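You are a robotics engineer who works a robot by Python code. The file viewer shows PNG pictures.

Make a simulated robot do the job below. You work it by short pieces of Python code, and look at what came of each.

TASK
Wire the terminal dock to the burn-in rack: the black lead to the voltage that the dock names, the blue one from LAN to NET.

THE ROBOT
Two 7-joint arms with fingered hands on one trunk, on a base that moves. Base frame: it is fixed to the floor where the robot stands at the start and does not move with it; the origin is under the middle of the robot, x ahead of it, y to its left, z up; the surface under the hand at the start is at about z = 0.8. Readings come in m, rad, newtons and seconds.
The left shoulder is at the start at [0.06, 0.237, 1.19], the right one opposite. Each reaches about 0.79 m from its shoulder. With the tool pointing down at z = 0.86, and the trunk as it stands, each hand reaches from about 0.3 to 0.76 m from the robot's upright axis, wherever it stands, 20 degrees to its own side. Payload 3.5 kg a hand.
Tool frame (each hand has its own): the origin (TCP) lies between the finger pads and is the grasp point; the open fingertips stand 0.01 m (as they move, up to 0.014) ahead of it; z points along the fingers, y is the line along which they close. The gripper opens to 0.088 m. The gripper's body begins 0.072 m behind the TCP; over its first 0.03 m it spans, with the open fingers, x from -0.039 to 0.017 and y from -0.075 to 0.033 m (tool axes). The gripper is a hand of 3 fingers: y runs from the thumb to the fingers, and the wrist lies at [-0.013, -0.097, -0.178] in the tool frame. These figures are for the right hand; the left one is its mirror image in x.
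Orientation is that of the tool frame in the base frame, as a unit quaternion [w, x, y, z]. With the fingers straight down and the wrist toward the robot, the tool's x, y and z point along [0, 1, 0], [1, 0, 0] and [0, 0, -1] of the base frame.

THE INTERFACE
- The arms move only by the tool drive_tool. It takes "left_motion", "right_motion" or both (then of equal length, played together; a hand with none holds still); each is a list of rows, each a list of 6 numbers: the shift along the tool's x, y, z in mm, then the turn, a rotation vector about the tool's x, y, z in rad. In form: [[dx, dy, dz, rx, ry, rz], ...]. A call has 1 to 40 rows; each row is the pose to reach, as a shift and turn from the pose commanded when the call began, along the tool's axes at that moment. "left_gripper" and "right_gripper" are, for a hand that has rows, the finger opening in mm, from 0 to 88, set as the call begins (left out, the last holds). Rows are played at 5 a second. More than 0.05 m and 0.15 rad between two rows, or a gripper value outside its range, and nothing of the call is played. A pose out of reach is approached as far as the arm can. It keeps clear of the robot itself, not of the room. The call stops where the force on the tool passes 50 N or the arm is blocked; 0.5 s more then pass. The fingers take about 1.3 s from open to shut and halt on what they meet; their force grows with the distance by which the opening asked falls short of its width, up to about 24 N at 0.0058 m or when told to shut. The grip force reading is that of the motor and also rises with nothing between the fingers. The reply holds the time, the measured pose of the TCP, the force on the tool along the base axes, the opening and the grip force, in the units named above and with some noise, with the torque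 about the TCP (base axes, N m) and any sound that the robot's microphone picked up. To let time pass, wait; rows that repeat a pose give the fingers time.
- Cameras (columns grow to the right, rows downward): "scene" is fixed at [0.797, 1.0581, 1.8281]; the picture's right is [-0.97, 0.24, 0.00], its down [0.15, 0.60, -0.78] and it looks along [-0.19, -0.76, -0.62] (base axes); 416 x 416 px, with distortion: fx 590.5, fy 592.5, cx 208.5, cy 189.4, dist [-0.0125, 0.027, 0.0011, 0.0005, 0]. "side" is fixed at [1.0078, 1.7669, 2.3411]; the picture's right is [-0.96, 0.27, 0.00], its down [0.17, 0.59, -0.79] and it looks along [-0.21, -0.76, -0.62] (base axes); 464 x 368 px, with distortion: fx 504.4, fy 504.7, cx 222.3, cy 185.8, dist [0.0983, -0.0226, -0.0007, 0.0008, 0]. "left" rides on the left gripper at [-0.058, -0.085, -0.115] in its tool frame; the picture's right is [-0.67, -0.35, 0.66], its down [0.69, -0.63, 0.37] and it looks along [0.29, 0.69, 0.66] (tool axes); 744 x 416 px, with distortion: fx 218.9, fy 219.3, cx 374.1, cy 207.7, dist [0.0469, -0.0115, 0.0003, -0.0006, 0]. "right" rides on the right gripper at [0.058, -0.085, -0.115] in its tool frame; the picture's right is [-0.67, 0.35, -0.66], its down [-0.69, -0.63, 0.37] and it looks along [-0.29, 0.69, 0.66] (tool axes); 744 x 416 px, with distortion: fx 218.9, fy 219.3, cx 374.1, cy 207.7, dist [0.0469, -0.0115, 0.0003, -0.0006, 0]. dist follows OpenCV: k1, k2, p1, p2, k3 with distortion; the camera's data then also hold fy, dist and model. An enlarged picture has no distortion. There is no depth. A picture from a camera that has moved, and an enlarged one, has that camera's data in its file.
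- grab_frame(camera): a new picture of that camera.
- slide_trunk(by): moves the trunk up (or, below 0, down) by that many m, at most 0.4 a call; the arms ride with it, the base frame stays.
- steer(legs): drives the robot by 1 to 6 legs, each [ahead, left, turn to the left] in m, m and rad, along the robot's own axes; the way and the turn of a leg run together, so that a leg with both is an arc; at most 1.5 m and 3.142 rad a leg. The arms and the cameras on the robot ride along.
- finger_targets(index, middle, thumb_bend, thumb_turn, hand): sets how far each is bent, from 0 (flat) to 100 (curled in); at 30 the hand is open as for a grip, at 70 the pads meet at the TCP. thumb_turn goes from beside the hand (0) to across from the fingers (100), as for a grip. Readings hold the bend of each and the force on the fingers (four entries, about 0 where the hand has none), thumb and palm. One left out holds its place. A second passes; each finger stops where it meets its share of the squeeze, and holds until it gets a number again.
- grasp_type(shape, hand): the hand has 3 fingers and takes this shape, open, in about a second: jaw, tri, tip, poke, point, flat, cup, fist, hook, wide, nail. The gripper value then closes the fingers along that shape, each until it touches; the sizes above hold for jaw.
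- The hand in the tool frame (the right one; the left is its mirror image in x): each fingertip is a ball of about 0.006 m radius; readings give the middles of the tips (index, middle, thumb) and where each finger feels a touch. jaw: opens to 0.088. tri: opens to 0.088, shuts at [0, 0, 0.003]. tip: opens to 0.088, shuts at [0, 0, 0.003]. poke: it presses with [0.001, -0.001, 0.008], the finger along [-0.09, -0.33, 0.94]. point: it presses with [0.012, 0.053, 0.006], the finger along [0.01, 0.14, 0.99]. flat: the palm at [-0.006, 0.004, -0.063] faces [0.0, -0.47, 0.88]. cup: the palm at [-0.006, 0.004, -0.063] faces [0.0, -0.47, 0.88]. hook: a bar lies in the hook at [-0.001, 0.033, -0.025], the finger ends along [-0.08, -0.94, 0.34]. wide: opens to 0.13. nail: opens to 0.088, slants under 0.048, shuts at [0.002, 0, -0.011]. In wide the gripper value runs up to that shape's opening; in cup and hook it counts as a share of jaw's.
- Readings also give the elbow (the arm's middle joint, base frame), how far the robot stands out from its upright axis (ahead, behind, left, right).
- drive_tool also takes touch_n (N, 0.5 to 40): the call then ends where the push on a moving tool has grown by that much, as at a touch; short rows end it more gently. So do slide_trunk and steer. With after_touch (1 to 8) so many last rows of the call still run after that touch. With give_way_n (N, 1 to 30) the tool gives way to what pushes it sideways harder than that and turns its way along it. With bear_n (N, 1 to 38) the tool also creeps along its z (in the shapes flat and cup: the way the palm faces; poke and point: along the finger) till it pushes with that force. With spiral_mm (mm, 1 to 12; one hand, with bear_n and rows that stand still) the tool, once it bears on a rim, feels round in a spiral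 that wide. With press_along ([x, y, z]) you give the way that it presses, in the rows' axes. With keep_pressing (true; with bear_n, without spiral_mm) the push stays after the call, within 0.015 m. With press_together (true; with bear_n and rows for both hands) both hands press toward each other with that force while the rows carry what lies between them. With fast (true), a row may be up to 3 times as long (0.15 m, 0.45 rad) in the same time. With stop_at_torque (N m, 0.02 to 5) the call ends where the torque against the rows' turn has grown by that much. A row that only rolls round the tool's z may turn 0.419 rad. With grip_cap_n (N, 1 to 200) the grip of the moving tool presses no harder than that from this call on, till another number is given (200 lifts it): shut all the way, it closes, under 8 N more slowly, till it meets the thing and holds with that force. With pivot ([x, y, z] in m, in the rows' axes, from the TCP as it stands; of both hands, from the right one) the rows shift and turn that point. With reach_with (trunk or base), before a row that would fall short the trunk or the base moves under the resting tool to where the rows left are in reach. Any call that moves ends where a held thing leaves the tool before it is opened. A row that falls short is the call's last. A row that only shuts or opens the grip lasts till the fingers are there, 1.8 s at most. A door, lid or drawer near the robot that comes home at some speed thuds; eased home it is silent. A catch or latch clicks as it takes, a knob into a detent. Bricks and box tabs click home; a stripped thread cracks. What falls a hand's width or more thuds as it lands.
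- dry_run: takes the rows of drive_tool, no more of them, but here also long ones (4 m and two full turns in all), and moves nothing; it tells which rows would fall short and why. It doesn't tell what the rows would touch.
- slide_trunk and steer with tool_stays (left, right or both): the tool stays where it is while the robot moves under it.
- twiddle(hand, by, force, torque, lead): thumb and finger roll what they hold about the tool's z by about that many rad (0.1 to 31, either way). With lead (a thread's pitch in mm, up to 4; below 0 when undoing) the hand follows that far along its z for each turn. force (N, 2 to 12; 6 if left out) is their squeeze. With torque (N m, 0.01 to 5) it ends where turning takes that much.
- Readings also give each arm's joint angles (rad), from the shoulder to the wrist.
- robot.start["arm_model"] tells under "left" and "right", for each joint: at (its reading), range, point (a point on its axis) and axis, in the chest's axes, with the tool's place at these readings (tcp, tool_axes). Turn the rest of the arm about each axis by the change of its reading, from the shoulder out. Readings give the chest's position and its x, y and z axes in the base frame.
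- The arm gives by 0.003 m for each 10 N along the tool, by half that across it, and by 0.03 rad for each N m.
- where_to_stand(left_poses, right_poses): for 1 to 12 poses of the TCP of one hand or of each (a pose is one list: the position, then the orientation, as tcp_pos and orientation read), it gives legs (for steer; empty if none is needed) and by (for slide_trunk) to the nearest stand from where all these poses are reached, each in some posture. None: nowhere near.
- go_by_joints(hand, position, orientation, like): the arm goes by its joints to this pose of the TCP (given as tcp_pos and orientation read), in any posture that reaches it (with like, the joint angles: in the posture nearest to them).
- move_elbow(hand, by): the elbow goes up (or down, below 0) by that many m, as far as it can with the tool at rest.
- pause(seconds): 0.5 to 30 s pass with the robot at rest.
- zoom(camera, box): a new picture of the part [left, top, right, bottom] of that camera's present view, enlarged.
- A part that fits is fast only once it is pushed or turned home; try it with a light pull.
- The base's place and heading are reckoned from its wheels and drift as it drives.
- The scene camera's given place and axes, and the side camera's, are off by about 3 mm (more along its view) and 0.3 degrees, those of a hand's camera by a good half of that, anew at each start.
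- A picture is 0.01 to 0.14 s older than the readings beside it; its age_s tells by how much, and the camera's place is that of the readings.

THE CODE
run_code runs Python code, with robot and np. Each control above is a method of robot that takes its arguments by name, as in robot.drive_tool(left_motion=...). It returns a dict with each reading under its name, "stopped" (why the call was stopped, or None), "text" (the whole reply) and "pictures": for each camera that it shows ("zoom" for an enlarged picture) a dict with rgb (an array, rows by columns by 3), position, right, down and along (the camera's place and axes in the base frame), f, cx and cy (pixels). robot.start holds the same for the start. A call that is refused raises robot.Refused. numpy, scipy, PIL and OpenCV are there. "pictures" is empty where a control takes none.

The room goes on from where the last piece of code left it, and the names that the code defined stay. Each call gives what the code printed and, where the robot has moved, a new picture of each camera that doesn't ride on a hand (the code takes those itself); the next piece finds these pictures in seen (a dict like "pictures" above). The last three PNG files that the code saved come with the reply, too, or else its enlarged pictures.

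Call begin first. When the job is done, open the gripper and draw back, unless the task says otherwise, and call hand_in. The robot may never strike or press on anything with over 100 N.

Request:
begin()

```text
The code runs in /workdir/runs/start0.
time: 0.0
left_tcp_pos: [0.5301, 0.1805, 1.1022]
left_orientation: [-0.001, 0.707, 0.707, -0.001]
left_ft_force: [1.3, -0.5, -0.5]
left_moment: [-0.02, 0.03, -0.01]
left_finger_gap: 0.0879
left_finger_force: 0.0
left_shape: jaw
left_bend: [30.0, 30.0, 30.0, 97.0]
left_finger forces: [0.1, 0.0, 0.1, 0.1, 0.0, 0.0]
left_fingertips: [[-0.0042, 0.0498, 0.0018], [0.0093, 0.0498, 0.0022], [-0.0008, -0.0495, 0.0007]]
left_joint angles: [1.155, -0.279, 0.496, 1.918, 0.719, -2.815, 0.899]
left_elbow: [0.2948, 0.114, 1.0435]
right_tcp_pos: [0.5252, -0.2477, 1.1521]
right_orientation: [-0.001, 0.707, 0.707, -0.001]
right_ft_force: [-0.4, -0.9, 0.3]
right_moment: [-0.01, 0.01, 0.0]
right_finger_gap: 0.0875
right_finger_force: 0.1
right_shape: jaw
right_bend: [30.0, 30.0, 30.0, 97.0]
right_finger forces: [0.1, 0.0, 0.0, 0.0, 0.1, 0.0]
right_fingertips: [[0.0047, 0.0488, 0.0027], [-0.0088, 0.0503, 0.003], [0.0003, -0.0499, 0.0015]]
right_joint angles: [1.443, -0.255, 0.859, 1.902, 0.532, -2.845, 0.583]
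right_elbow: [0.3239, -0.1076, 1.1103]
trunk travel left (down, up): [-0.26, 0.195]
robot x, y, heading: [-0.0037, -0.0017, -0.001]
stands out: [0.595, 0.23, 0.319, 0.32]
chest position: [0.0049, 0.0005, 1.1834]
chest axes: [[0.9945, 0.0, -0.1049], [0.0, 1.0, 0.0001], [0.1049, -0.0001, 0.9945]]
at 0 s; pictures: scene, side
```

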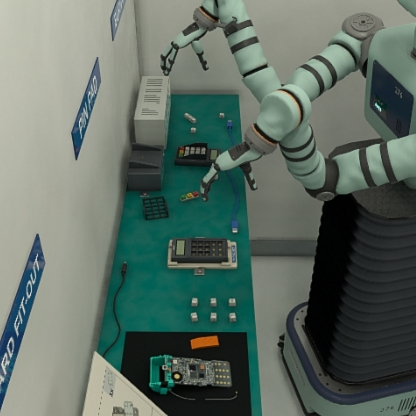

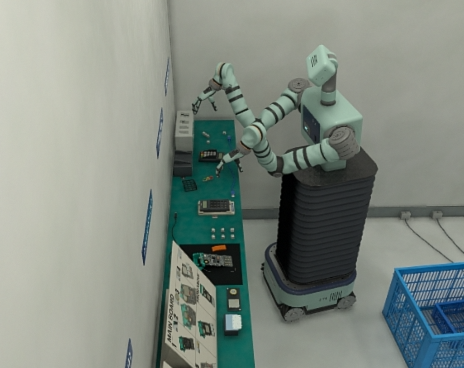

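```python
from PIL import Image
import numpy as np, cv2
def save(p,name,scale=1):
    im=Image.fromarray(np.asarray(p['rgb']).astype(np.uint8))
    if scale!=1: im=im.resize((int(im.width*scale),int(im.height*scale)),Image.LANCZOS)
    im.save(name)
print(robot.start.keys())
r=robot.grab_frame(camera='left'); pl=r['pictures']['left']; save(pl,'l.png',1.7)
r=robot.grab_frame(camera='right'); pr=r['pictures']['right']; save(pr,'r.png',1.7)
print({k:v for k,v in pl.items() if k!='rgb'})
r=robot.zoom(camera='scene',box=[100,60,280,240]); z=r['pictures']['zoom']; save(z,'z.png'); print(z['rgb'].shape,{k:v for k,v in z.items() if k!='rgb'})
print(r.keys())
print(robot.start['arm_model'])
```

```text
dict_keys(['stopped', 'text', 'time', 'left_tcp_pos', 'left_orientation', 'left_ft_force', 'left_moment', 'left_finger_gap', 'left_finger_force', 'left_shape', 'left_bend', 'left_finger forces', 'left_fingertips', 'left_joint angles', 'left_elbow', 'right_tcp_pos', 'right_orientation', 'right_ft_force', 'right_moment', 'right_finger_gap', 'right_finger_force', 'right_shape', 'right_bend', 'right_finger forces', 'right_fingertips', 'right_joint angles', 'right_elbow', 'trunk travel left (down, up)', 'robot x, y, heading', 'stands out', 'chest position', 'chest axes', 'pictures', 'arm_model'])
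{'position': array([0.4467, 0.1219, 1.218 ]), 'right': array([-0.3502, -0.6699, -0.6547]), 'down': array([-0.6299,  0.6857, -0.3648]), 'along': array([ 0.6933,  0.2847, -0.6621]), 'f': 218.9, 'cx': 374.1, 'cy': 207.7, 'fy': 219.3, 'dist': array([ 0.0469, -0.0115,  0.0003, -0.0006,  0.    ]), 'model': 'radial', 'age_s': 0.04}
(416, 416, 3) {'position': array([0.797 , 1.0581, 1.8281]), 'right': array([-0.9698,  0.2437,  0.    ]), 'down': array([ 0.1511,  0.6013, -0.7846]), 'along': array([-0.1912, -0.7609, -0.62  ]), 'f': 1362.9, 'cx': 250.7, 'cy': 298.9, 'age_s': 0.052}
dict_keys(['stopped', 'text', '2.31 times; it has an f, cx and cy of its own', 'pictures'])
{'left': {'at': [1.15506, -0.27943, 0.49498, 1.91881, 0.71995, -2.81452, 0.89937], 'range': [[-1.15192, 2.96706], [-0.40143, 2.56563], [-2.56563, 2.56563], [0.03491, 2.51327], [-2.86234, 2.86234], [-2.86234, 2.86234], [-3.00197, 3.00197]], 'point': [[0.0359, 0.1732, 0.0009], [0.0541, 0.237, 0.0123], [0.1234, 0.1988, -0.0313], [0.3022, 0.1146, -0.1101], [0.3557, 0.1329, -0.0326], [0.4128, 0.1925, 0.1434], [0.4504, 0.1925, 0.1032]], 'axis': [[0.001, -0.9554, -0.2954], [0.401, -0.2702, 0.8753], [-0.7671, 0.4232, 0.4821], [-0.2502, -0.8894, 0.3826], [-0.2936, -0.3069, -0.9053], [-0.8365, -0.539, -0.0984], [-0.6836, -0.0003, 0.7298]], 'slides': [False, False, False, False, False, False, False], 'tcp': [0.5281, 0.1799, -0.0231], 'tool_axes': [[-0.0004, 1.0, 0.0], [0.9943, 0.0004, 0.1067], [0.1067, 0.0001, -0.9943]]}, 'right': {'at': [1.44269, -0.25395, 0.85957, 1.90328, 0.53163, -2.84541, 0.58224], 'range': [[-1.15192, 2.96706], [-0.40143, 2.56563], [-2.56563, 2.56563], [0.03491, 2.51327], [-2.86234, 2.86234], [-2.86234, 2.86234], [-3.00197, 3.00197]], 'point': [[0.0359, -0.1729, 0.0009], [0.0556, -0.2351, 0.0176], [0.1319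, -0.1926, -0.0056], [0.3236, -0.1061, -0.0376], [0.3671, -0.1495, 0.0361], [0.401, -0.26, 0.1924], [0.4387, -0.26, 0.1522]], 'axis': [[-0.001, -0.9553, 0.2956], [-0.1246, -0.2932, -0.9479], [0.8444, 0.4704, -0.2565], [0.2458, -0.7655, -0.5947], [0.1745, -0.5686, 0.8039], [0.6893, -0.7234, -0.039], [0.6839, -0.0004, -0.7296]], 'slides': [False, False, False, False, False, False, False], 'tcp': [0.5164, -0.2474, 0.0259], 'tool_axes': [[0.0003, 1.0, -0.0003], [0.9943, -0.0002, 0.1071], [0.1071, -0.0003, -0.9943]]}}
at 0 s; pictures: l.png, r.png, z.png
```

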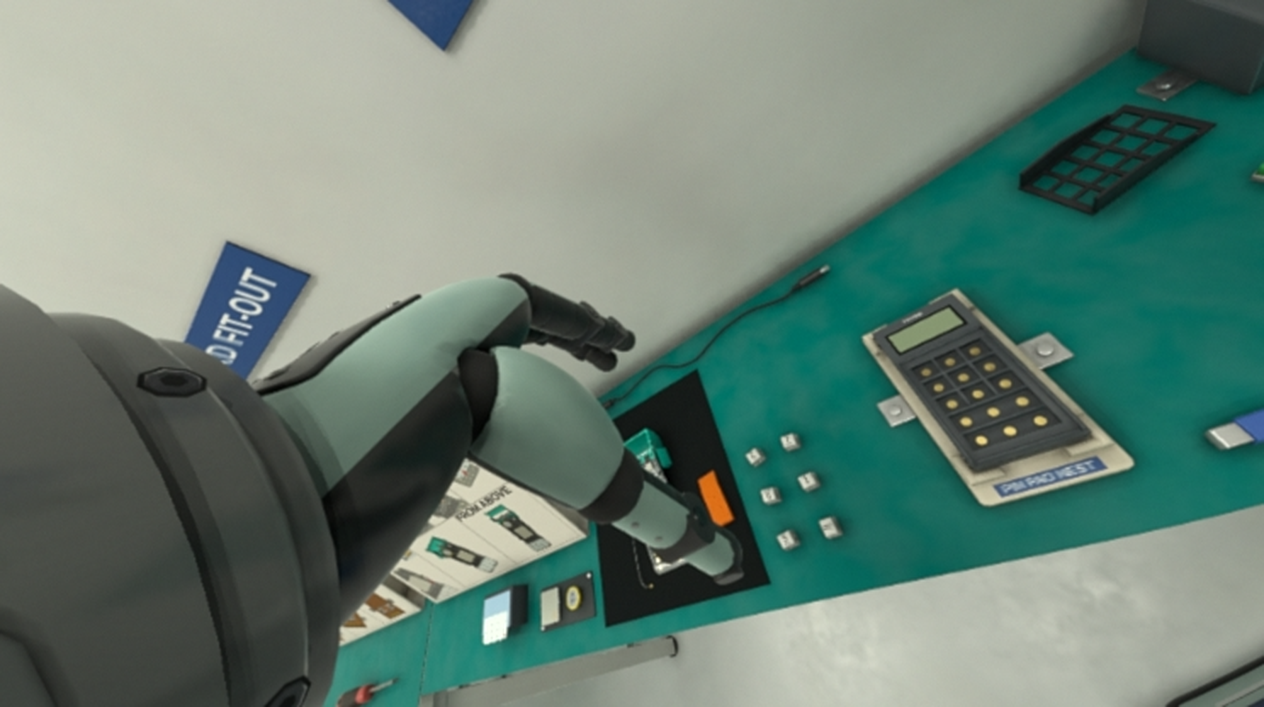

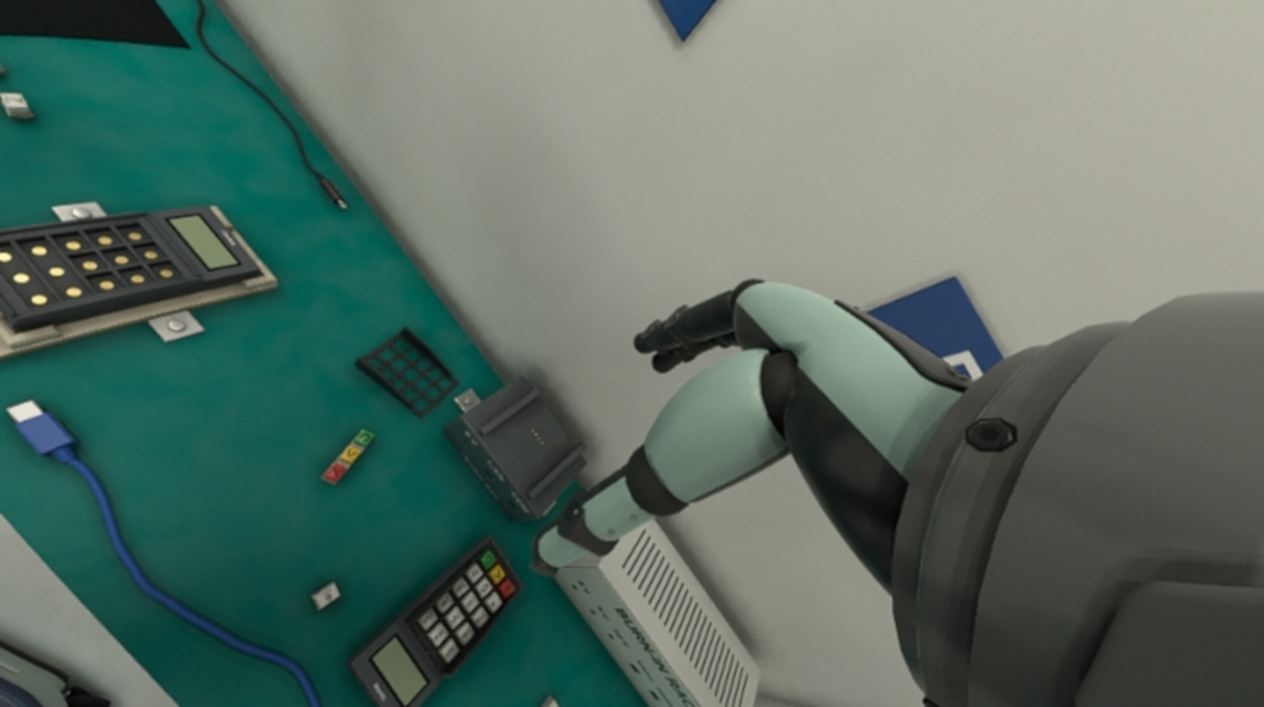

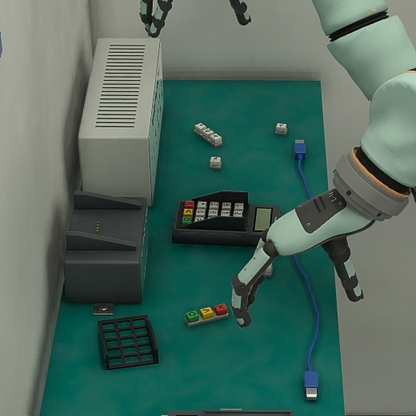

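```python
from scipy.spatial.transform import Rotation as Rot
def ray(p,u,v):
    fx=p['f']; fy=p.get('fy',fx)
    if 'dist' in p and p['dist'] is not None:
        K=np.array([[fx,0,p['cx']],[0,fy,p['cy']],[0,0,1.]])
        xy=cv2.undistortPointsIter(np.array([[[u,v]]],float),K,np.array(p['dist'],float),None,None,(3,100,1e-9))[0,0]
    else: xy=np.array([(u-p['cx'])/fx,(v-p['cy'])/fy])
    d=np.array(p['right'])*xy[0]+np.array(p['down'])*xy[1]+np.array(p['along'])
    return np.array(p['position']),d/np.linalg.norm(d)
def onpl(p,u,v,val,ax=2):
    o,d=ray(p,u,v); return o+d*(val-o[ax])/d[ax]
def tri(*obs):
    A=np.zeros((3,3));b=np.zeros(3);L=[]
    for p,u,v in obs:
        o,d=ray(p,u,v); M=np.eye(3)-np.outer(d,d); A+=M;b+=M@o;L.append((o,M))
    x=np.linalg.solve(A,b); return x,[round(float(np.linalg.norm(M@(x-o))),4) for o,M in L]
def proj(p,X):
    X=np.atleast_2d(np.array(X,float))-np.array(p['position'])
    c=np.stack([X@p['right'],X@p['down'],X@p['along']],1)
    fx=p['f']; fy=p.get('fy',fx)
    K=np.array([[fx,0,p['cx']],[0,fy,p['cy']],[0,0,1.]])
    d=np.array(p['dist'],float) if 'dist' in p else np.zeros(5)
    return cv2.projectPoints(c,np.zeros(3),np.zeros(3),K,d)[0][:,0]
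np.set_printoptions(precision=4,suppress=True,linewidth=160)
sc=robot.start['pictures']['scene']; sd=robot.start['pictures']['side']
s=1.7
print('blue plug near',tri((pl,1215/s,437/s),(pr,22/s,410/s),(sc,235,231)))
print('black plug tip',tri((pl,826/s,270/s),(pr,343/s,206/s),(sc,125,262)))
print('screw',tri((pl,1165/s,85/s),(pr,468/s,402/s),(z,103,309)))
print('screw nest',tri((pl,1045/s,349/s),(pr,176/s,326/s)))
for n,(u,v) in dict(dockFL=(141,303),dockBL=(66,303),rackFL=(152,205),blue2=(300,143),blue1=(311,397),c1=(321,81),c2=(343,410)).items(): print(n,onpl(z,u,v,0.8))
r=robot.zoom(camera='scene',box=[80,240,220,416]); z2=r['pictures']['zoom']; save(z2,'z2.png',2)
r=robot.zoom(camera='side',box=[150,190,280,340]); z3=r['pictures']['zoom']; save(z3,'z3.png',2)
r=robot.zoom(camera='right',box=[240,200,460,416]); z4=r['pictures']['zoom']; save(z4,'z4.png',2);print(z4['rgb'].shape)
```

```text
blue plug near (array([ 0.4553, -0.0135,  0.8061]), [0.0005, 0.0026, 0.0023])
black plug tip (array([0.7435, 0.0301, 0.8059]), [0.0008, 0.003, 0.0033])
screw (array([ 0.6545, -0.227 ,  0.8009]), [0.0026, 0.0038, 0.003])
screw nest (array([ 0.5453, -0.0092,  0.8088]), [0.0008, 0.0008])
dockFL [ 0.6108 -0.2283  0.8   ]
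dockBL [ 0.699  -0.2504  0.8   ]
rackFL [ 0.5583 -0.4315  0.8   ]
blue2 [ 0.3248 -0.5335  0.8   ]
blue1 [ 0.4577 -0.0161  0.8   ]
c1 [ 0.2453 -0.6974  0.8   ]
c2 [0.4294 0.0128 0.8   ]
(417, 744, 3)
at 0 s; pictures: z2.png, z3.png, z4.png
```

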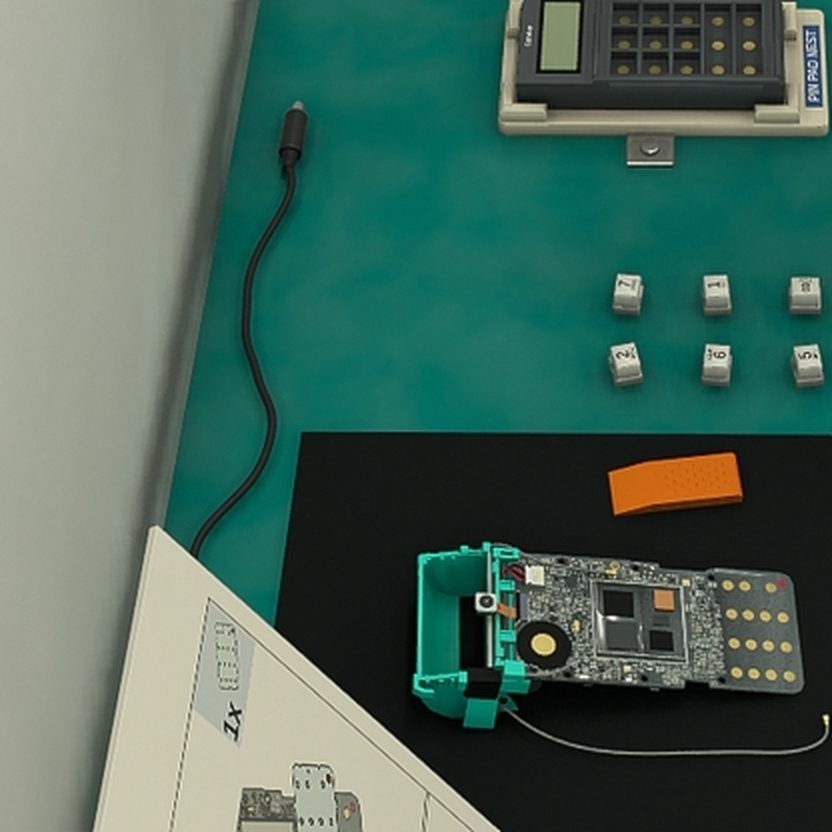

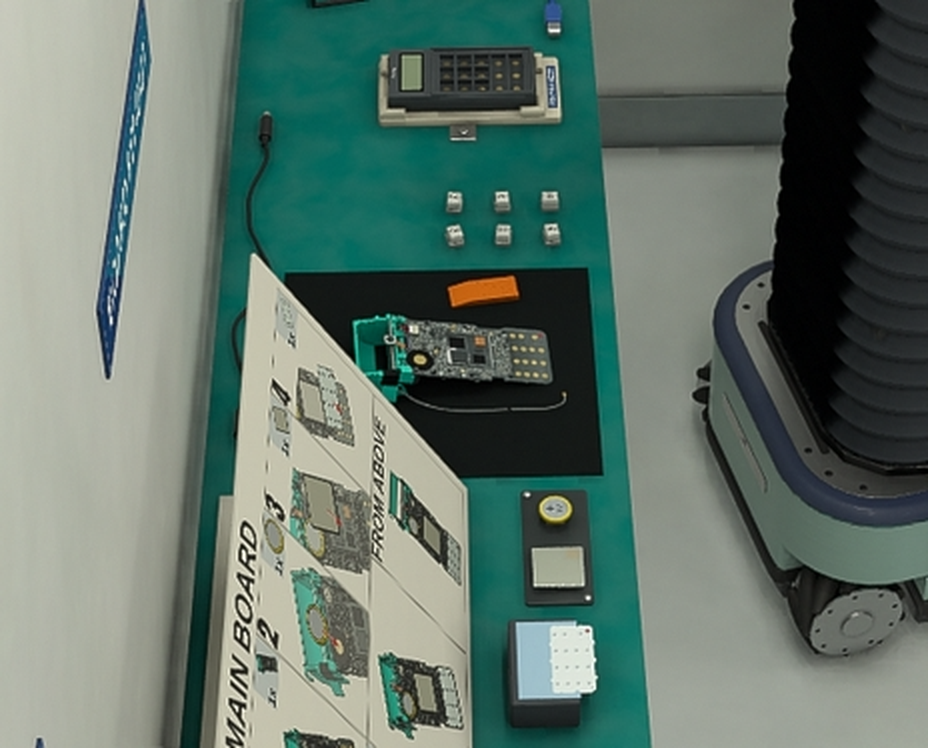

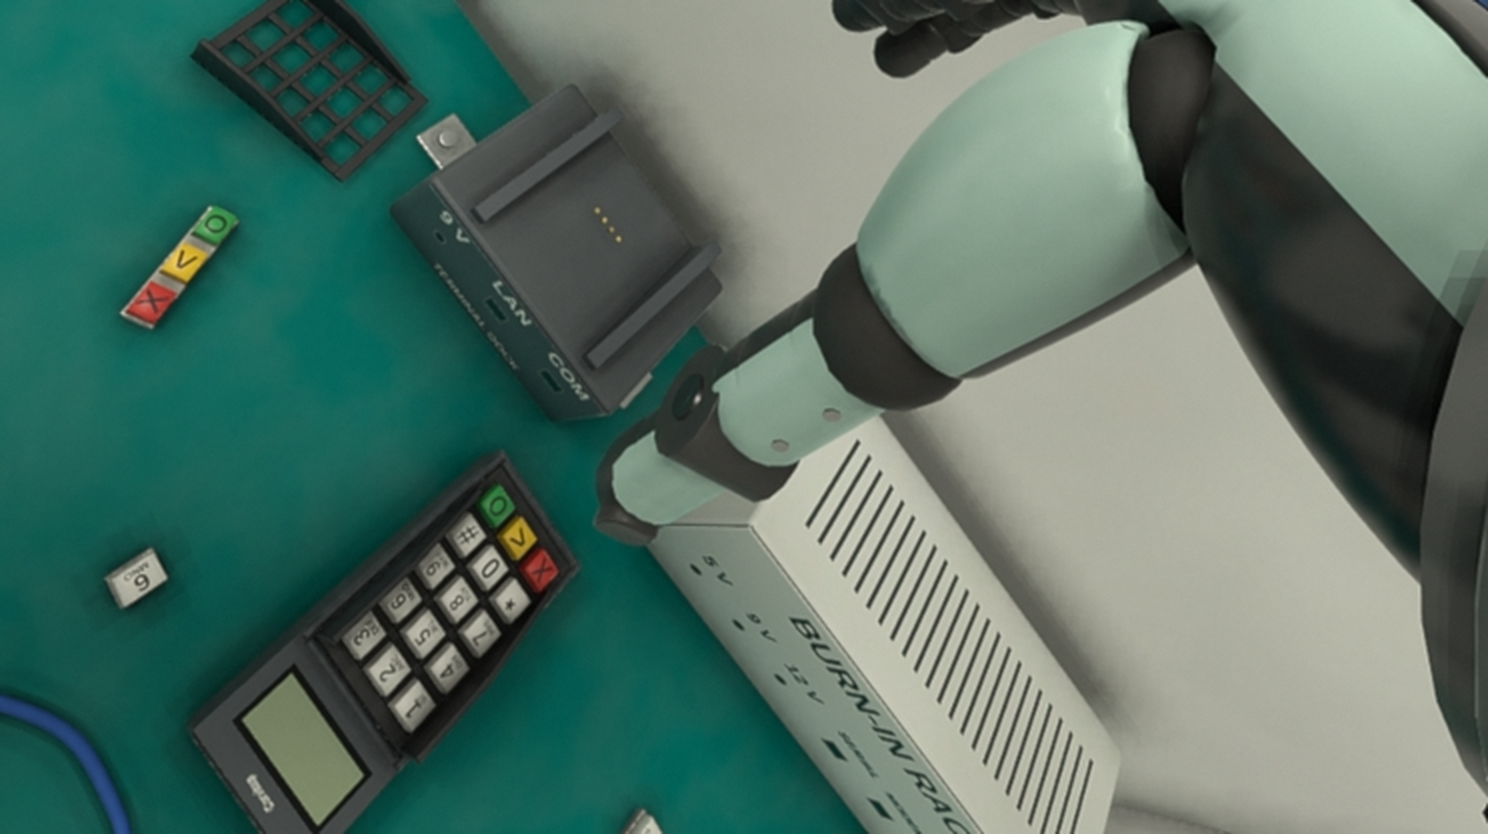

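```python
S={'r':robot.start}
def upd(r):
    if 'left_tcp_pos' in r or 'right_tcp_pos' in r:
        d=dict(S['r']); d.update(r); S['r']=d
    return r
def q2R(q): return Rot.from_quat([q[1],q[2],q[3],q[0]]).as_matrix()
def R2q(R):
    q=Rot.from_matrix(R).as_quat(); return [float(q[3]),float(q[0]),float(q[1]),float(q[2])]
def pose(h): return np.array(S['r'][h+'_tcp_pos'],float),q2R(S['r'][h+'_orientation'])
def Rz(a): return Rot.from_rotvec([0,0,np.radians(a)]).as_matrix()
def Rax(ax,a): ax=np.array(ax,float); return Rot.from_rotvec(ax/np.linalg.norm(ax)*np.radians(a)).as_matrix()
RD=np.array([[0,1,0],[1,0,0],[0,0,-1.]]).T
def mkrows(h,wps,step=0.03,astep=0.12,start=None):
    p0,R0=pose(h) if start is None else start
    rows=[];pa,Ra=p0,R0
    for pb,Rb in wps:
        pb=np.array(pb,float); Rb=Ra if Rb is None else Rb
        rv=Rot.from_matrix(Ra.T@Rb).as_rotvec()
        n=max(1,int(np.ceil(max(np.linalg.norm(pb-pa)/step,np.linalg.norm(rv)/astep))))
        for i in range(1,n+1):
            p=pa+(pb-pa)*i/n; R=Ra@Rot.from_rotvec(rv*i/n).as_matrix()
            rows.append([float(x) for x in list(R0.T@(p-p0)*1000)+list(Rot.from_matrix(R0.T@R).as_rotvec())])
        pa,Ra=pb,Rb
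    return rows
def brief(h):
    r=S['r']; print(h,'t',r['time'],'pos',np.array(r[h+'_tcp_pos']),'q',np.array(r[h+'_orientation']),'F',r[h+'_ft_force'],'gap',r[h+'_finger_gap'],'ff',r[h+'_finger_force'],'stop',r['stopped'])
def move(h,wps,step=0.03,astep=0.12,grip=None,quiet=False,**kw):
    rows=mkrows(h,wps,step,astep)
    a={h+'_motion':rows}
    if grip is not None: a[h+'_gripper']=grip
    r=upd(robot.drive_tool(**a,**kw))
    if not quiet: brief(h)
    return r
def dry(h,wps,step=0.05,astep=0.15):
    r=robot.dry_run(**{h+'_motion':mkrows(h,wps,step,astep)}); print(r['text']); return r
def grab(c): return robot.grab_frame(camera=c)['pictures'][c]
def zoom(c,box): return robot.zoom(camera=c,box=[int(b) for b in box])['pictures']['zoom']
p,R=pose('left')
dry('left',[([0.55,0.25,1.10],Rz(25)@RD)])
r=move('left',[([0.55,0.25,1.10],Rz(25)@RD)])
print(r['text'])
pl2=grab('left'); save(pl2,'l.png',1.7)
```

```text
every row is in reach
left fingertips at the last pose, as now bent (base frame): [[0.596, 0.266, 1.1], [0.591, 0.279, 1.099], [0.504, 0.228, 1.101]]
left t 1.3 pos [0.5506 0.2493 1.0997] q [0.001 0.537 0.844 0.001] F [0.0, -0.6, 0.3] gap 0.0879 ff 0.1 stop None
time: 1.3
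left_tcp_pos: [0.5506, 0.2493, 1.0997]
left_orientation: [0.001, 0.537, 0.844, 0.001]
left_ft_force: [0.0, -0.6, 0.3]
left_moment: [-0.05, 0.01, 0.0]
left_finger_gap: 0.0879
left_finger_force: 0.1
left_shape: jaw
left_bend: [30.0, 30.0, 30.0, 97.0]
left_finger forces: [0.1, 0.0, 0.0, 0.0, 0.1, 0.0]
left_fingertips: [[-0.0042, 0.0498, 0.0018], [0.0093, 0.0498, 0.0022], [-0.0008, -0.0495, 0.0007]]
left_joint angles: [1.087, -0.031, 0.365, 1.826, 0.747, -2.838, 1.328]
left_elbow: [0.3081, 0.1866, 1.0325]
right_tcp_pos: [0.5245, -0.2459, 1.1523]
right_orientation: [-0.001, 0.707, 0.707, -0.001]
right_ft_force: [0.0, -0.7, 0.8]
right_moment: [-0.04, -0.02, -0.02]
right_finger_gap: 0.0875
right_finger_force: 0.1
right_shape: jaw
right_bend: [30.0, 30.0, 30.0, 97.0]
right_finger forces: [0.0, 0.1, 0.0, 0.1, 0.0, 0.0]
right_fingertips: [[0.0047, 0.0488, 0.0027], [-0.0088, 0.0503, 0.003], [0.0003, -0.0499, 0.0015]]
right_joint angles: [1.44, -0.255, 0.859, 1.904, 0.531, -2.845, 0.581]
right_elbow: [0.3226, -0.1077, 1.1101]
left joints allow a turn about the tool's z of: [2.793, -1.745]
trunk travel left (down, up): [-0.26, 0.195]
robot x, y, heading: [-0.0037, -0.0017, -0.001]
stands out: [0.608, 0.23, 0.312, 0.319]
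chest position: [0.0057, -0.0003, 1.1847]
chest axes: [[0.9945, -0.0001, -0.1045], [0.0, 1.0, -0.0006], [0.1045, 0.0006, 0.9945]]
at 1 s; pictures: scene, side, l.png
```

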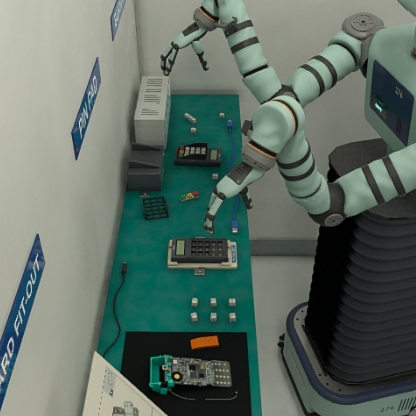

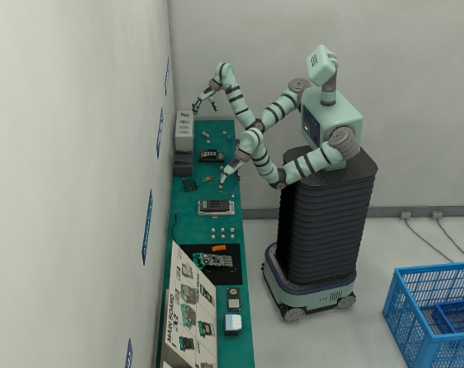

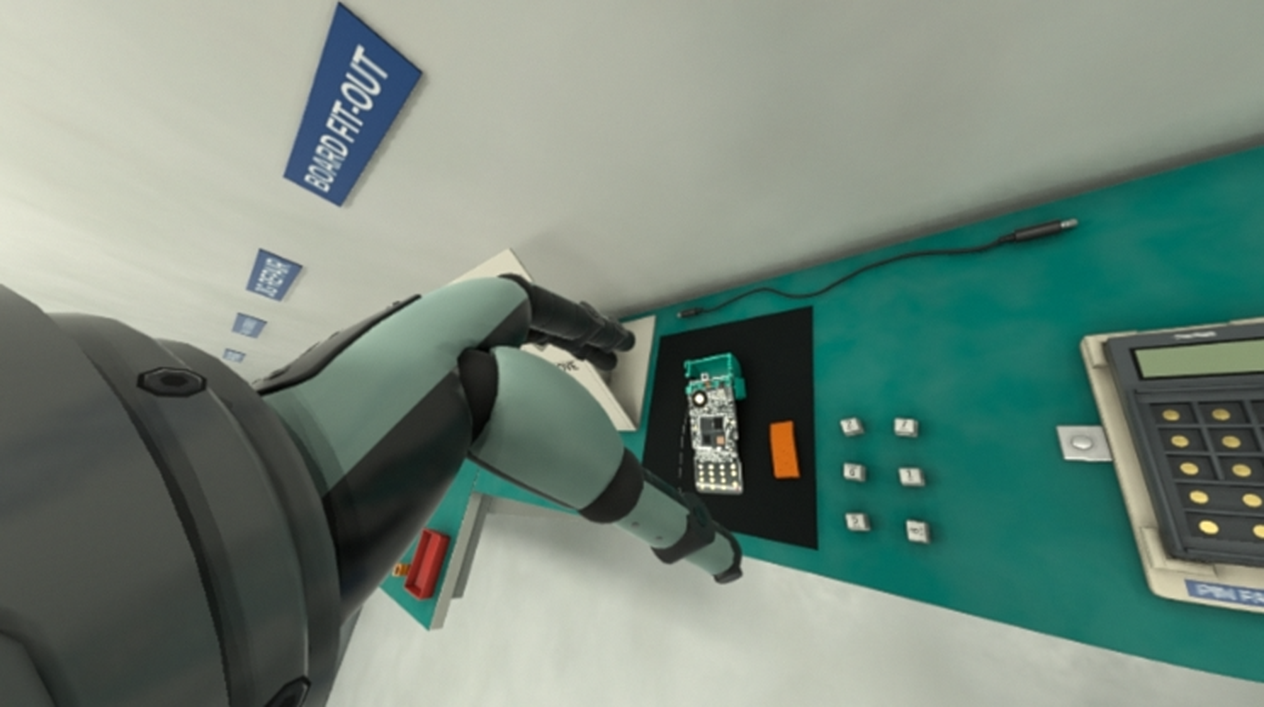

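```python
zb=zoom('left',[380,100,660,210]); save(zb,'zb.png',1.8)
print(onpl(pl2,678/s,316/s,0.805),onpl(pl2,1076/s,222/s,0.805))
TH=-14.3
U=Rz(TH)@np.array([1,0,0.]); V=Rz(TH)@np.array([0,1,0.]); Z=np.array([0,0,1.])
def toB(p): return Rz(-TH)@np.array(p,float)
def frB(p): return Rz(TH)@np.array(p,float)
for n,(u,v) in dict(dockFL=(141,303),dockBL=(66,303),rackFL=(152,205),blue2=(300,143),blue1=(311,397),c1=(321,81),c2=(343,410),wall=(42,410)).items(): print(n,toB(onpl(z,u,v,0.8)))
print(toB(onpl(pl2,678/s,316/s,0.805)),toB(onpl(pl2,1076/s,222/s,0.805)))
tp=frB([0.50,-0.33,0.98]); print(tp)
dry('right',[(tp,Rz(TH)@RD)])
```

```text
[0.8464 0.4164 0.805 ] [0.7428 0.0262 0.805 ]
dockFL [ 0.6483 -0.0703  0.8   ]
dockBL [ 0.7392 -0.07    0.8   ]
rackFL [ 0.6476 -0.2802  0.8   ]
blue2 [ 0.4465 -0.4367  0.8   ]
blue1 [0.4475 0.0974 0.8   ]
c1 [ 0.41   -0.6152  0.8   ]
c2 [0.4129 0.1185 0.8   ]
wall [0.7449 0.1196 0.8   ]
[0.7173 0.6126 0.805 ] [0.7133 0.2089 0.805 ]
[ 0.403  -0.4433  0.98  ]
every row is in reach
right fingertips at the last pose, as now bent (base frame): [[0.451, -0.452, 0.98], [0.449, -0.466, 0.979], [0.354, -0.433, 0.98]]
at 1 s; pictures: scene, side, zb.png
```

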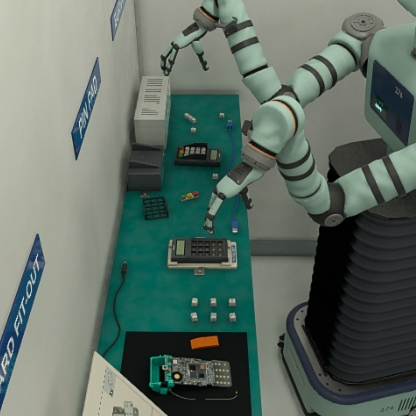

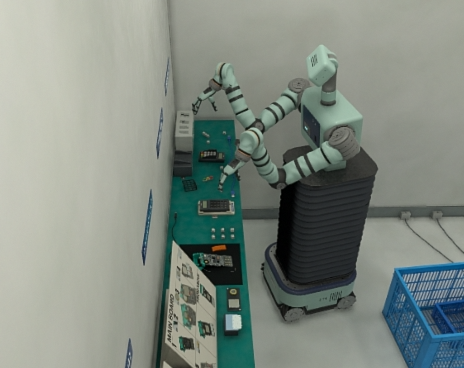

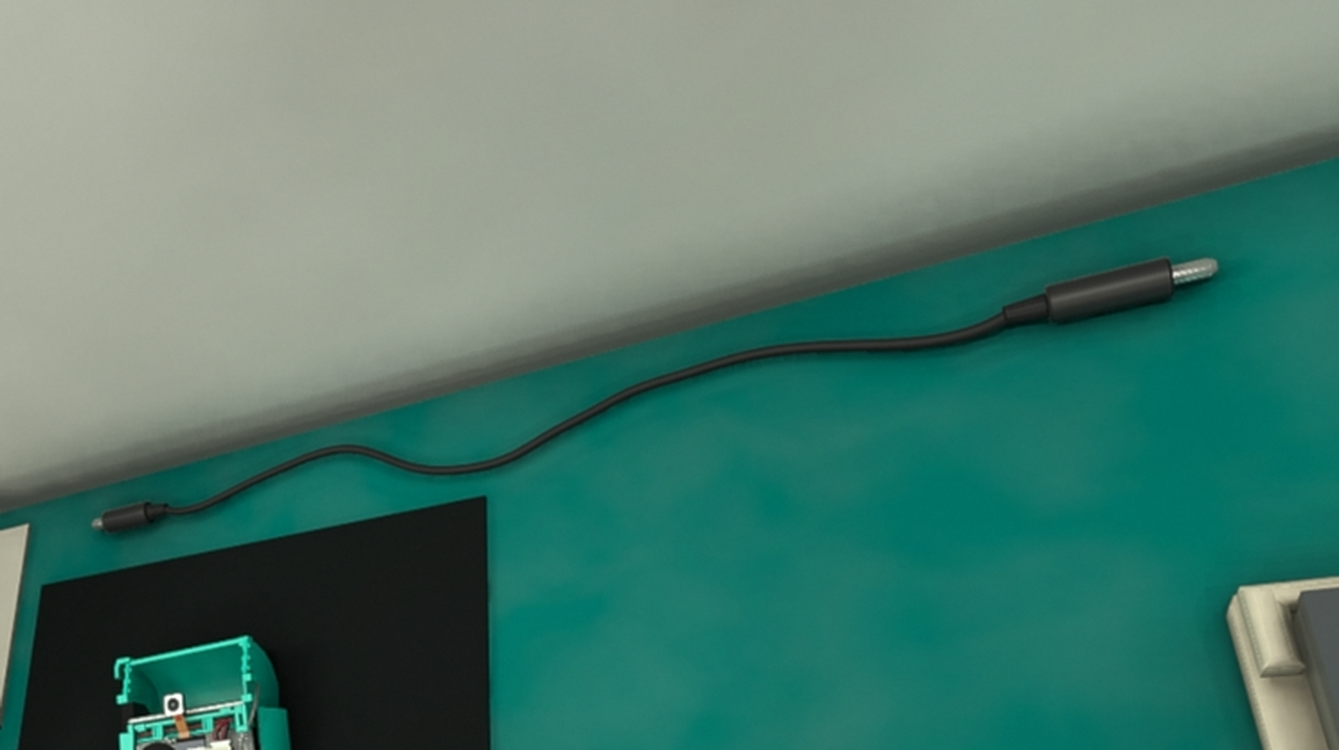

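```python
RB=Rz(TH)@RD
tp=frB([0.50,-0.46,0.95])
dry('right',[(frB([0.50,-0.30,1.1]),RB),(tp,RB)])
r=move('right',[(frB([0.50,-0.30,1.1]),RB),(tp,RB)])
pr2=grab('right'); save(pr2,'r.png',1.7)
zr2=zoom('right',[130,80,400,330]); save(zr2,'z.png',2)
```

```text
every row is in reach
right fingertips at the last pose, as now bent (base frame): [[0.419, -0.578, 0.949], [0.417, -0.592, 0.948], [0.322, -0.558, 0.95]]
right t 4.8 pos [ 0.3714 -0.5741  0.9497] q [0.001 0.79  0.613 0.   ] F [-0.5, -0.2, 0.0] gap 0.0876 ff 0.1 stop None
at 5 s; pictures: scene, side, r.png, z.png
```

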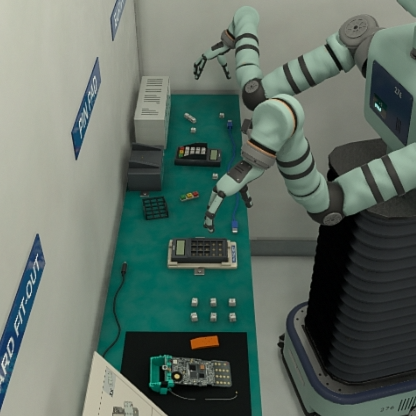

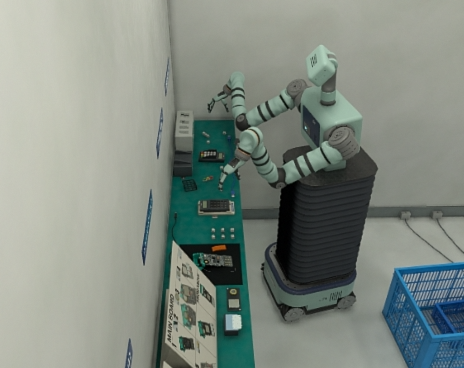

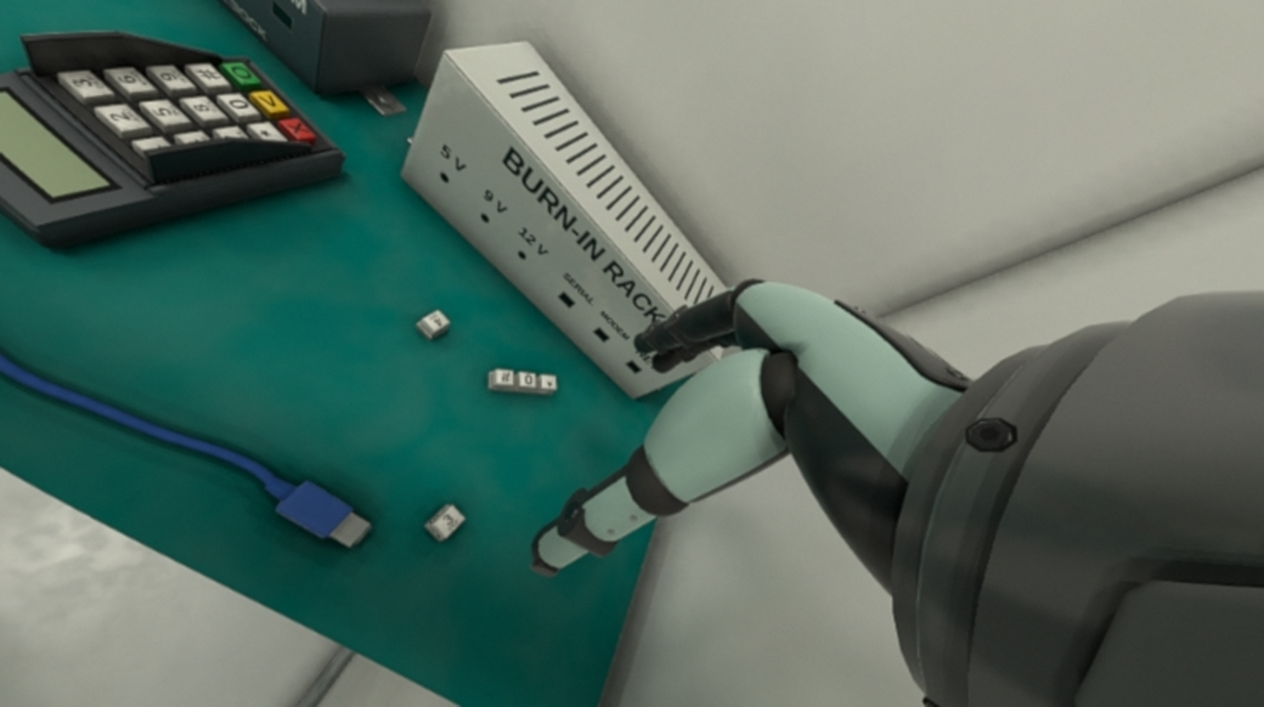

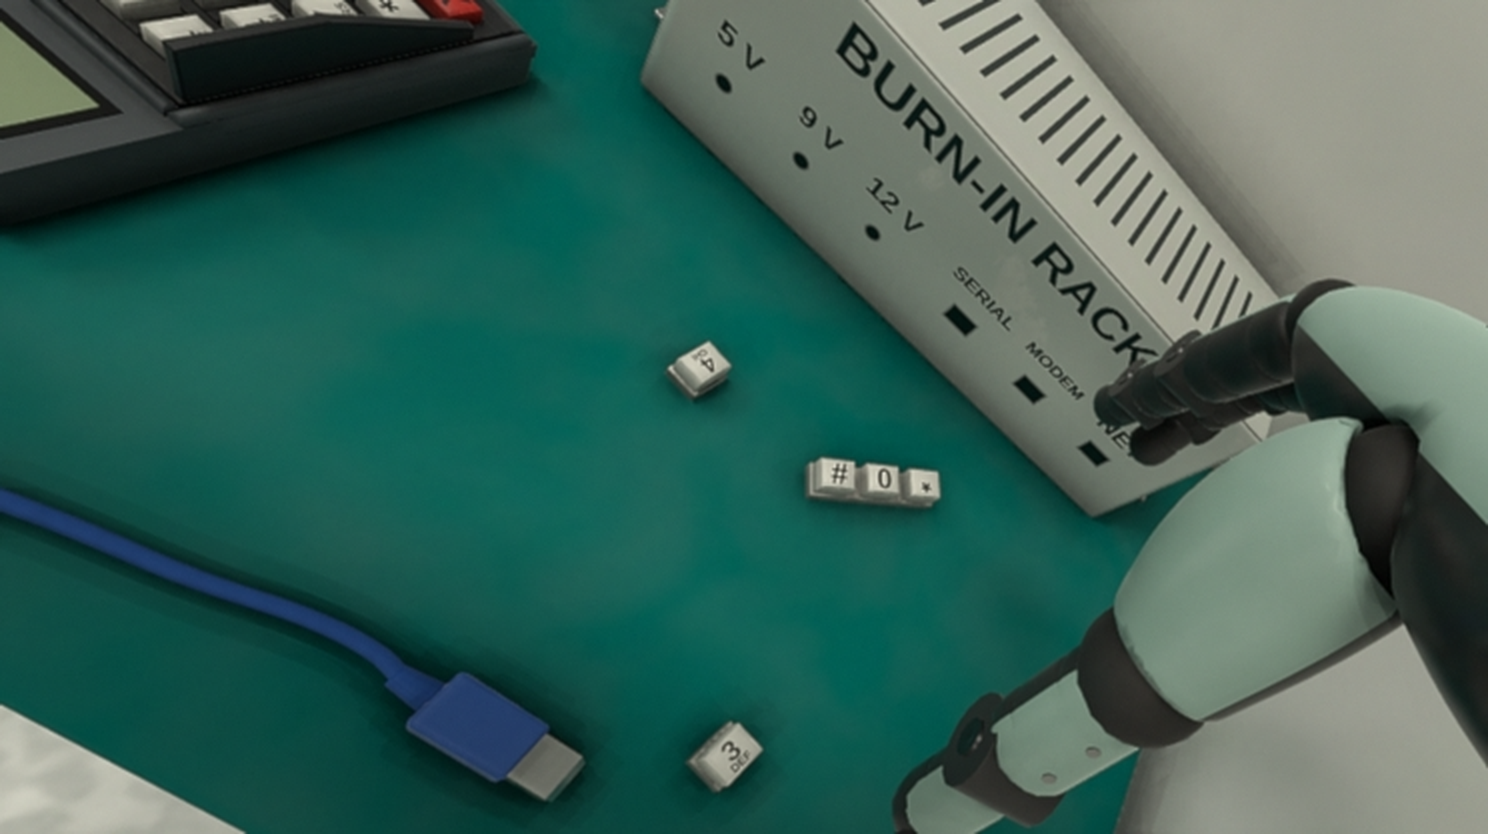

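```python
def ortho(p,origin,e1,e2,w,h,res):
    # origin, e1, e2 in bench frame; e1 -> right, e2 -> down
    nx,ny=int(round(w/res)),int(round(h/res))
    a,b=np.meshgrid(np.arange(nx)*res,np.arange(ny)*res)
    P=np.array(origin)[None,:]+a.reshape(-1,1)*np.array(e1)[None,:]+b.reshape(-1,1)*np.array(e2)[None,:]
    P=P@Rz(TH).T-np.array(p['position'])
    c=np.stack([P@p['right'],P@p['down'],P@p['along']],1)
    x=c[:,0]/c[:,2];y=c[:,1]/c[:,2]
    if 'dist' in p:
        k1,k2,p1,p2,k3=p['dist']; r2=x*x+y*y; f=1+k1*r2+k2*r2*r2
        x,y=x*f+2*p1*x*y+p2*(r2+2*x*x),y*f+p1*(r2+2*y*y)+2*p2*x*y
        bad=(r2>4.5)|(c[:,2]<=0)
    else: bad=c[:,2]<=0
    mx=(x*p['f']+p['cx']);my=(y*p.get('fy',p['f'])+p['cy']); mx[bad]=-10
    return cv2.remap(np.asarray(p['rgb']).astype(np.uint8),mx.reshape(ny,nx).astype(np.float32),my.reshape(ny,nx).astype(np.float32),cv2.INTER_CUBIC)
def gridimg(im,x0,sx,y0,sy,res,step=0.05):
    im=im.copy();H,W=im.shape[:2]
    for val in np.arange(-2,2,step):
        px=int(round((val-x0)*sx/res)); py=int(round((val-y0)*sy/res))
        if 0<=px<W: cv2.line(im,(px,0),(px,12),(255,255,0),1); cv2.putText(im,'%.3g'%round(val,3),(px+2,24),0,0.4,(255,255,0),1)
        if 0<=py<H: cv2.line(im,(0,py),(12,py),(255,255,0),1); cv2.putText(im,'%.3g'%round(val,3),(14,py+4),0,0.4,(255,255,0),1)
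    return im
def top(p,u0,u1,v0,v1,zz=0.8,res=0.0005,step=0.05):
    return gridimg(ortho(p,[u1,v1,zz],[0,-1,0],[-1,0,0],v1-v0,u1-u0,res),v1,-1,u1,-1,res,step)
def front(p,v0,v1,z0,z1,uu,res=0.00025,step=0.02):
    return gridimg(ortho(p,[uu,v1,z1],[0,-1,0],[0,0,-1],v1-v0,z1-z0,res),v1,-1,z1,-1,res,step)
def sv(im,name): Image.fromarray(im).save(name)
def zoomat(c,X,w,pic=None):
    p=grab(c) if pic is None else pic
    u,v=proj(p,X)[0]; H,W=p['rgb'].shape[:2]; h=w*H/W
    l=np.clip(u-w/2,0,W-w); t=np.clip(v-h/2,0,H-h)
    return zoom(c,[round(l),round(t),round(l+w),round(t+h)])
def Rins(h,tilt=22,yaw=0,roll=0):
    # plug axis along U
    a=90 if h=='right' else -90
    return Rz(TH+yaw)@Rax([1,0,0],roll)@Rax([0,1,0],-tilt)@Rz(a)@RD
print(Rins('right'))
dry('right',[(frB([0.52,-0.46,0.95]),Rins('right',22,-45)),(frB([0.55,-0.50,0.92]),Rins('right'))])
```

```text
[[-0.8985  0.247   0.363 ]
 [ 0.229   0.969  -0.0925]
 [-0.3746  0.     -0.9272]]
every row is in reach
right fingertips at the last pose, as now bent (base frame): [[0.417, -0.569, 0.918], [0.43, -0.571, 0.922], [0.397, -0.666, 0.921]]
at 5 s; pictures: scene, side
```

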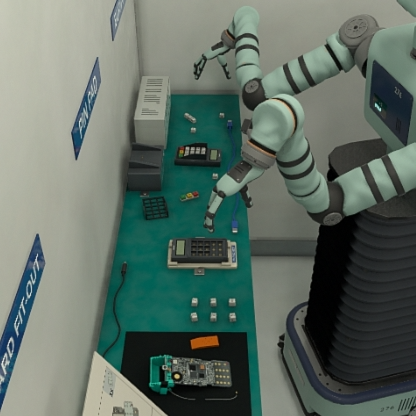

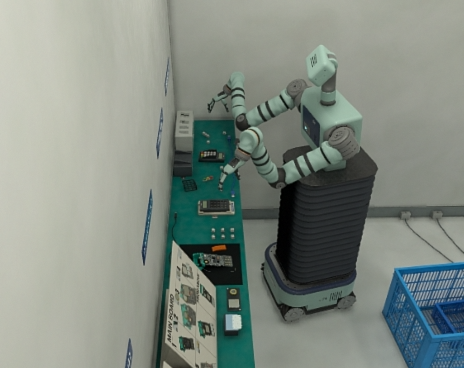

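```python
zs=zoom('side',[150,60,464,368]); save(zs,'zs.png',2.2); print(zs['rgb'].shape)
for uv in [(260,220),(380,218),(450,217),(394,290),(383,315)]: print(uv,toB(onpl(sd,*uv,0)))
for uv in [(394,269),(464,262)]: print(uv,toB(onpl(sd,*uv,0.25)))
for uv in [(260,256),(300,256)]: print(uv,toB(onpl(sc,*uv,0)))
for uv in [(880,312),(1260,165)]: print('corner',toB(onpl(pr2,uv[0]/s,uv[1]/s,0.75/1,ax=0)))
def onB(p,u,v,val,ax):
    o,d=ray(p,u,v); o=toB(o);d=toB(d); return o+d*(val-o[ax])/d[ax]
for uv in [(880,312),(1260,165)]: print('corner',onB(pr2,uv[0]/s,uv[1]/s,0.75,0))
for uv in [(598,705),(652,530)]: print('end',onB(pr2,uv[0]/s,uv[1]/s,0.8,2))
sv(top(sc,0.35,0.8,-0.7,0.7,res=0.001),'t.png')
```

```text
(374, 464, 3)
(260, 220) [ 0.2135 -0.6417  0.    ]
(380, 218) [-0.6139 -0.6443  0.    ]
(450, 217) [-1.0872 -0.6454  0.    ]
(394, 290) [-0.5209 -0.0108  0.    ]
(383, 315) [-0.4065  0.1665  0.    ]
(394, 269) [-0.4516  0.0531  0.25  ]
(464, 262) [-0.8465  0.0055  0.25  ]
(260, 256) [ 0.2921 -0.624   0.    ]
(300, 256) [ 0.1173 -0.6246  0.    ]
corner [ 0.9691 -0.7655  0.9549]
corner [ 0.9708 -0.7723  1.2704]
corner [ 0.75   -0.6224  0.9982]
corner [ 0.75   -0.6258  1.1881]
end [ 0.4385 -0.6167  0.8   ]
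end [ 0.5535 -0.6149  0.8   ]
at 5 s; pictures: zs.png, t.png
```

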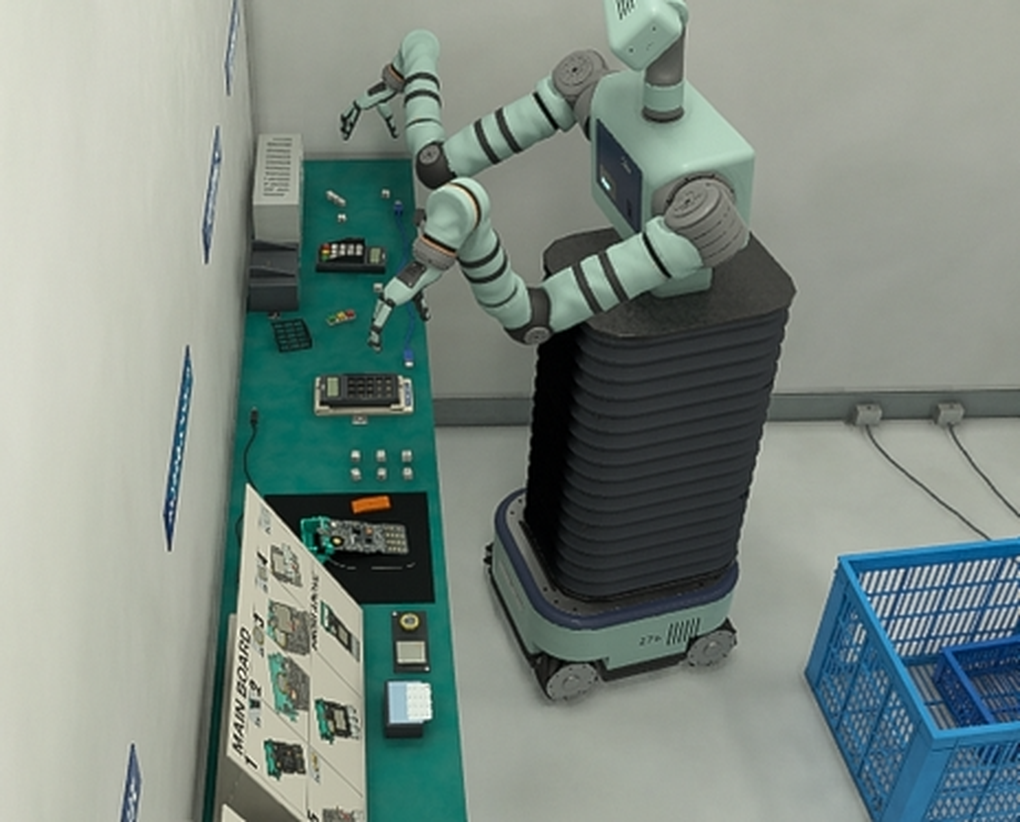

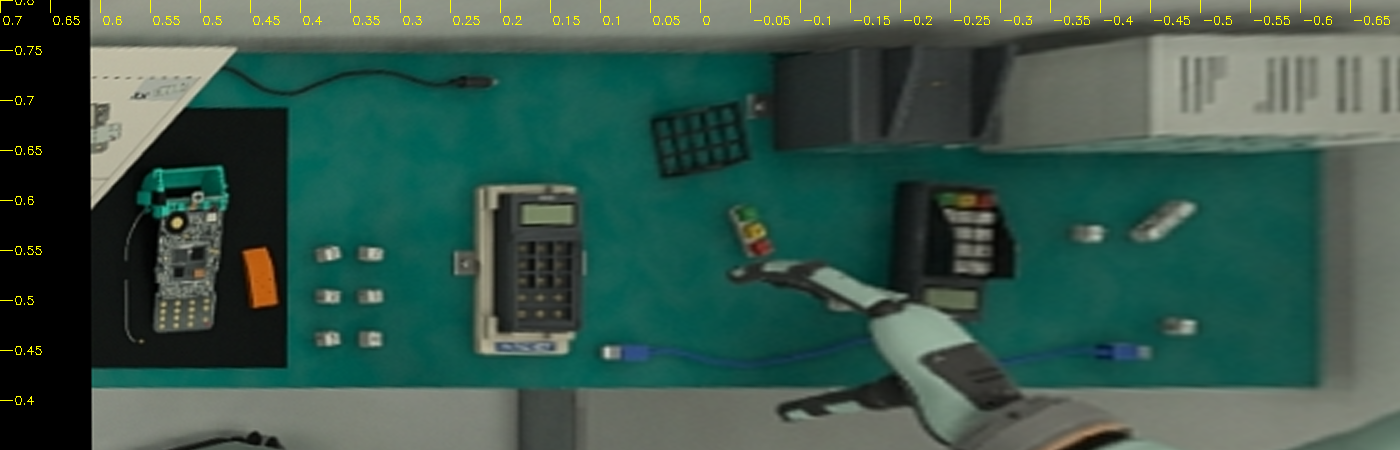

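```python
wp=[(frB([0.50,-0.36,0.97]),RB),(frB([0.52,-0.36,0.96]),Rins('right',22,-45)),(frB([0.55,-0.38,0.92]),Rins('right'))]
dry('right',wp)
r=move('right',wp)
print(toB(r['right_elbow']),r['right_joint angles'])
pr3=grab('right'); save(pr3,'r.png',1.7)
zr3=zoomat('right',frB([0.647,-0.345,0.83]),200,pr3); save(zr3,'z.png',2)
sv(np.vstack([front(p,-0.58,-0.04,0.79,0.94,0.647,res=0.0004) for p in (z4,zr2,pr3)]),'f.png')
```

```text
every row is in reach
right fingertips at the last pose, as now bent (base frame): [[0.446, -0.452, 0.918], [0.459, -0.455, 0.922], [0.426, -0.549, 0.921]]
right t 9.7 pos [ 0.4382 -0.5023  0.9208] q [ 0.189  0.12   0.974 -0.024] F [0.4, -0.2, 1.2] gap 0.0876 ff 0.1 stop None
[ 0.4124 -0.2014  1.126 ] [1.421, 0.363, 1.969, 1.517, 0.447, -2.889, -1.674]
at 10 s; pictures: scene, side, r.png, z.png, f.png
```

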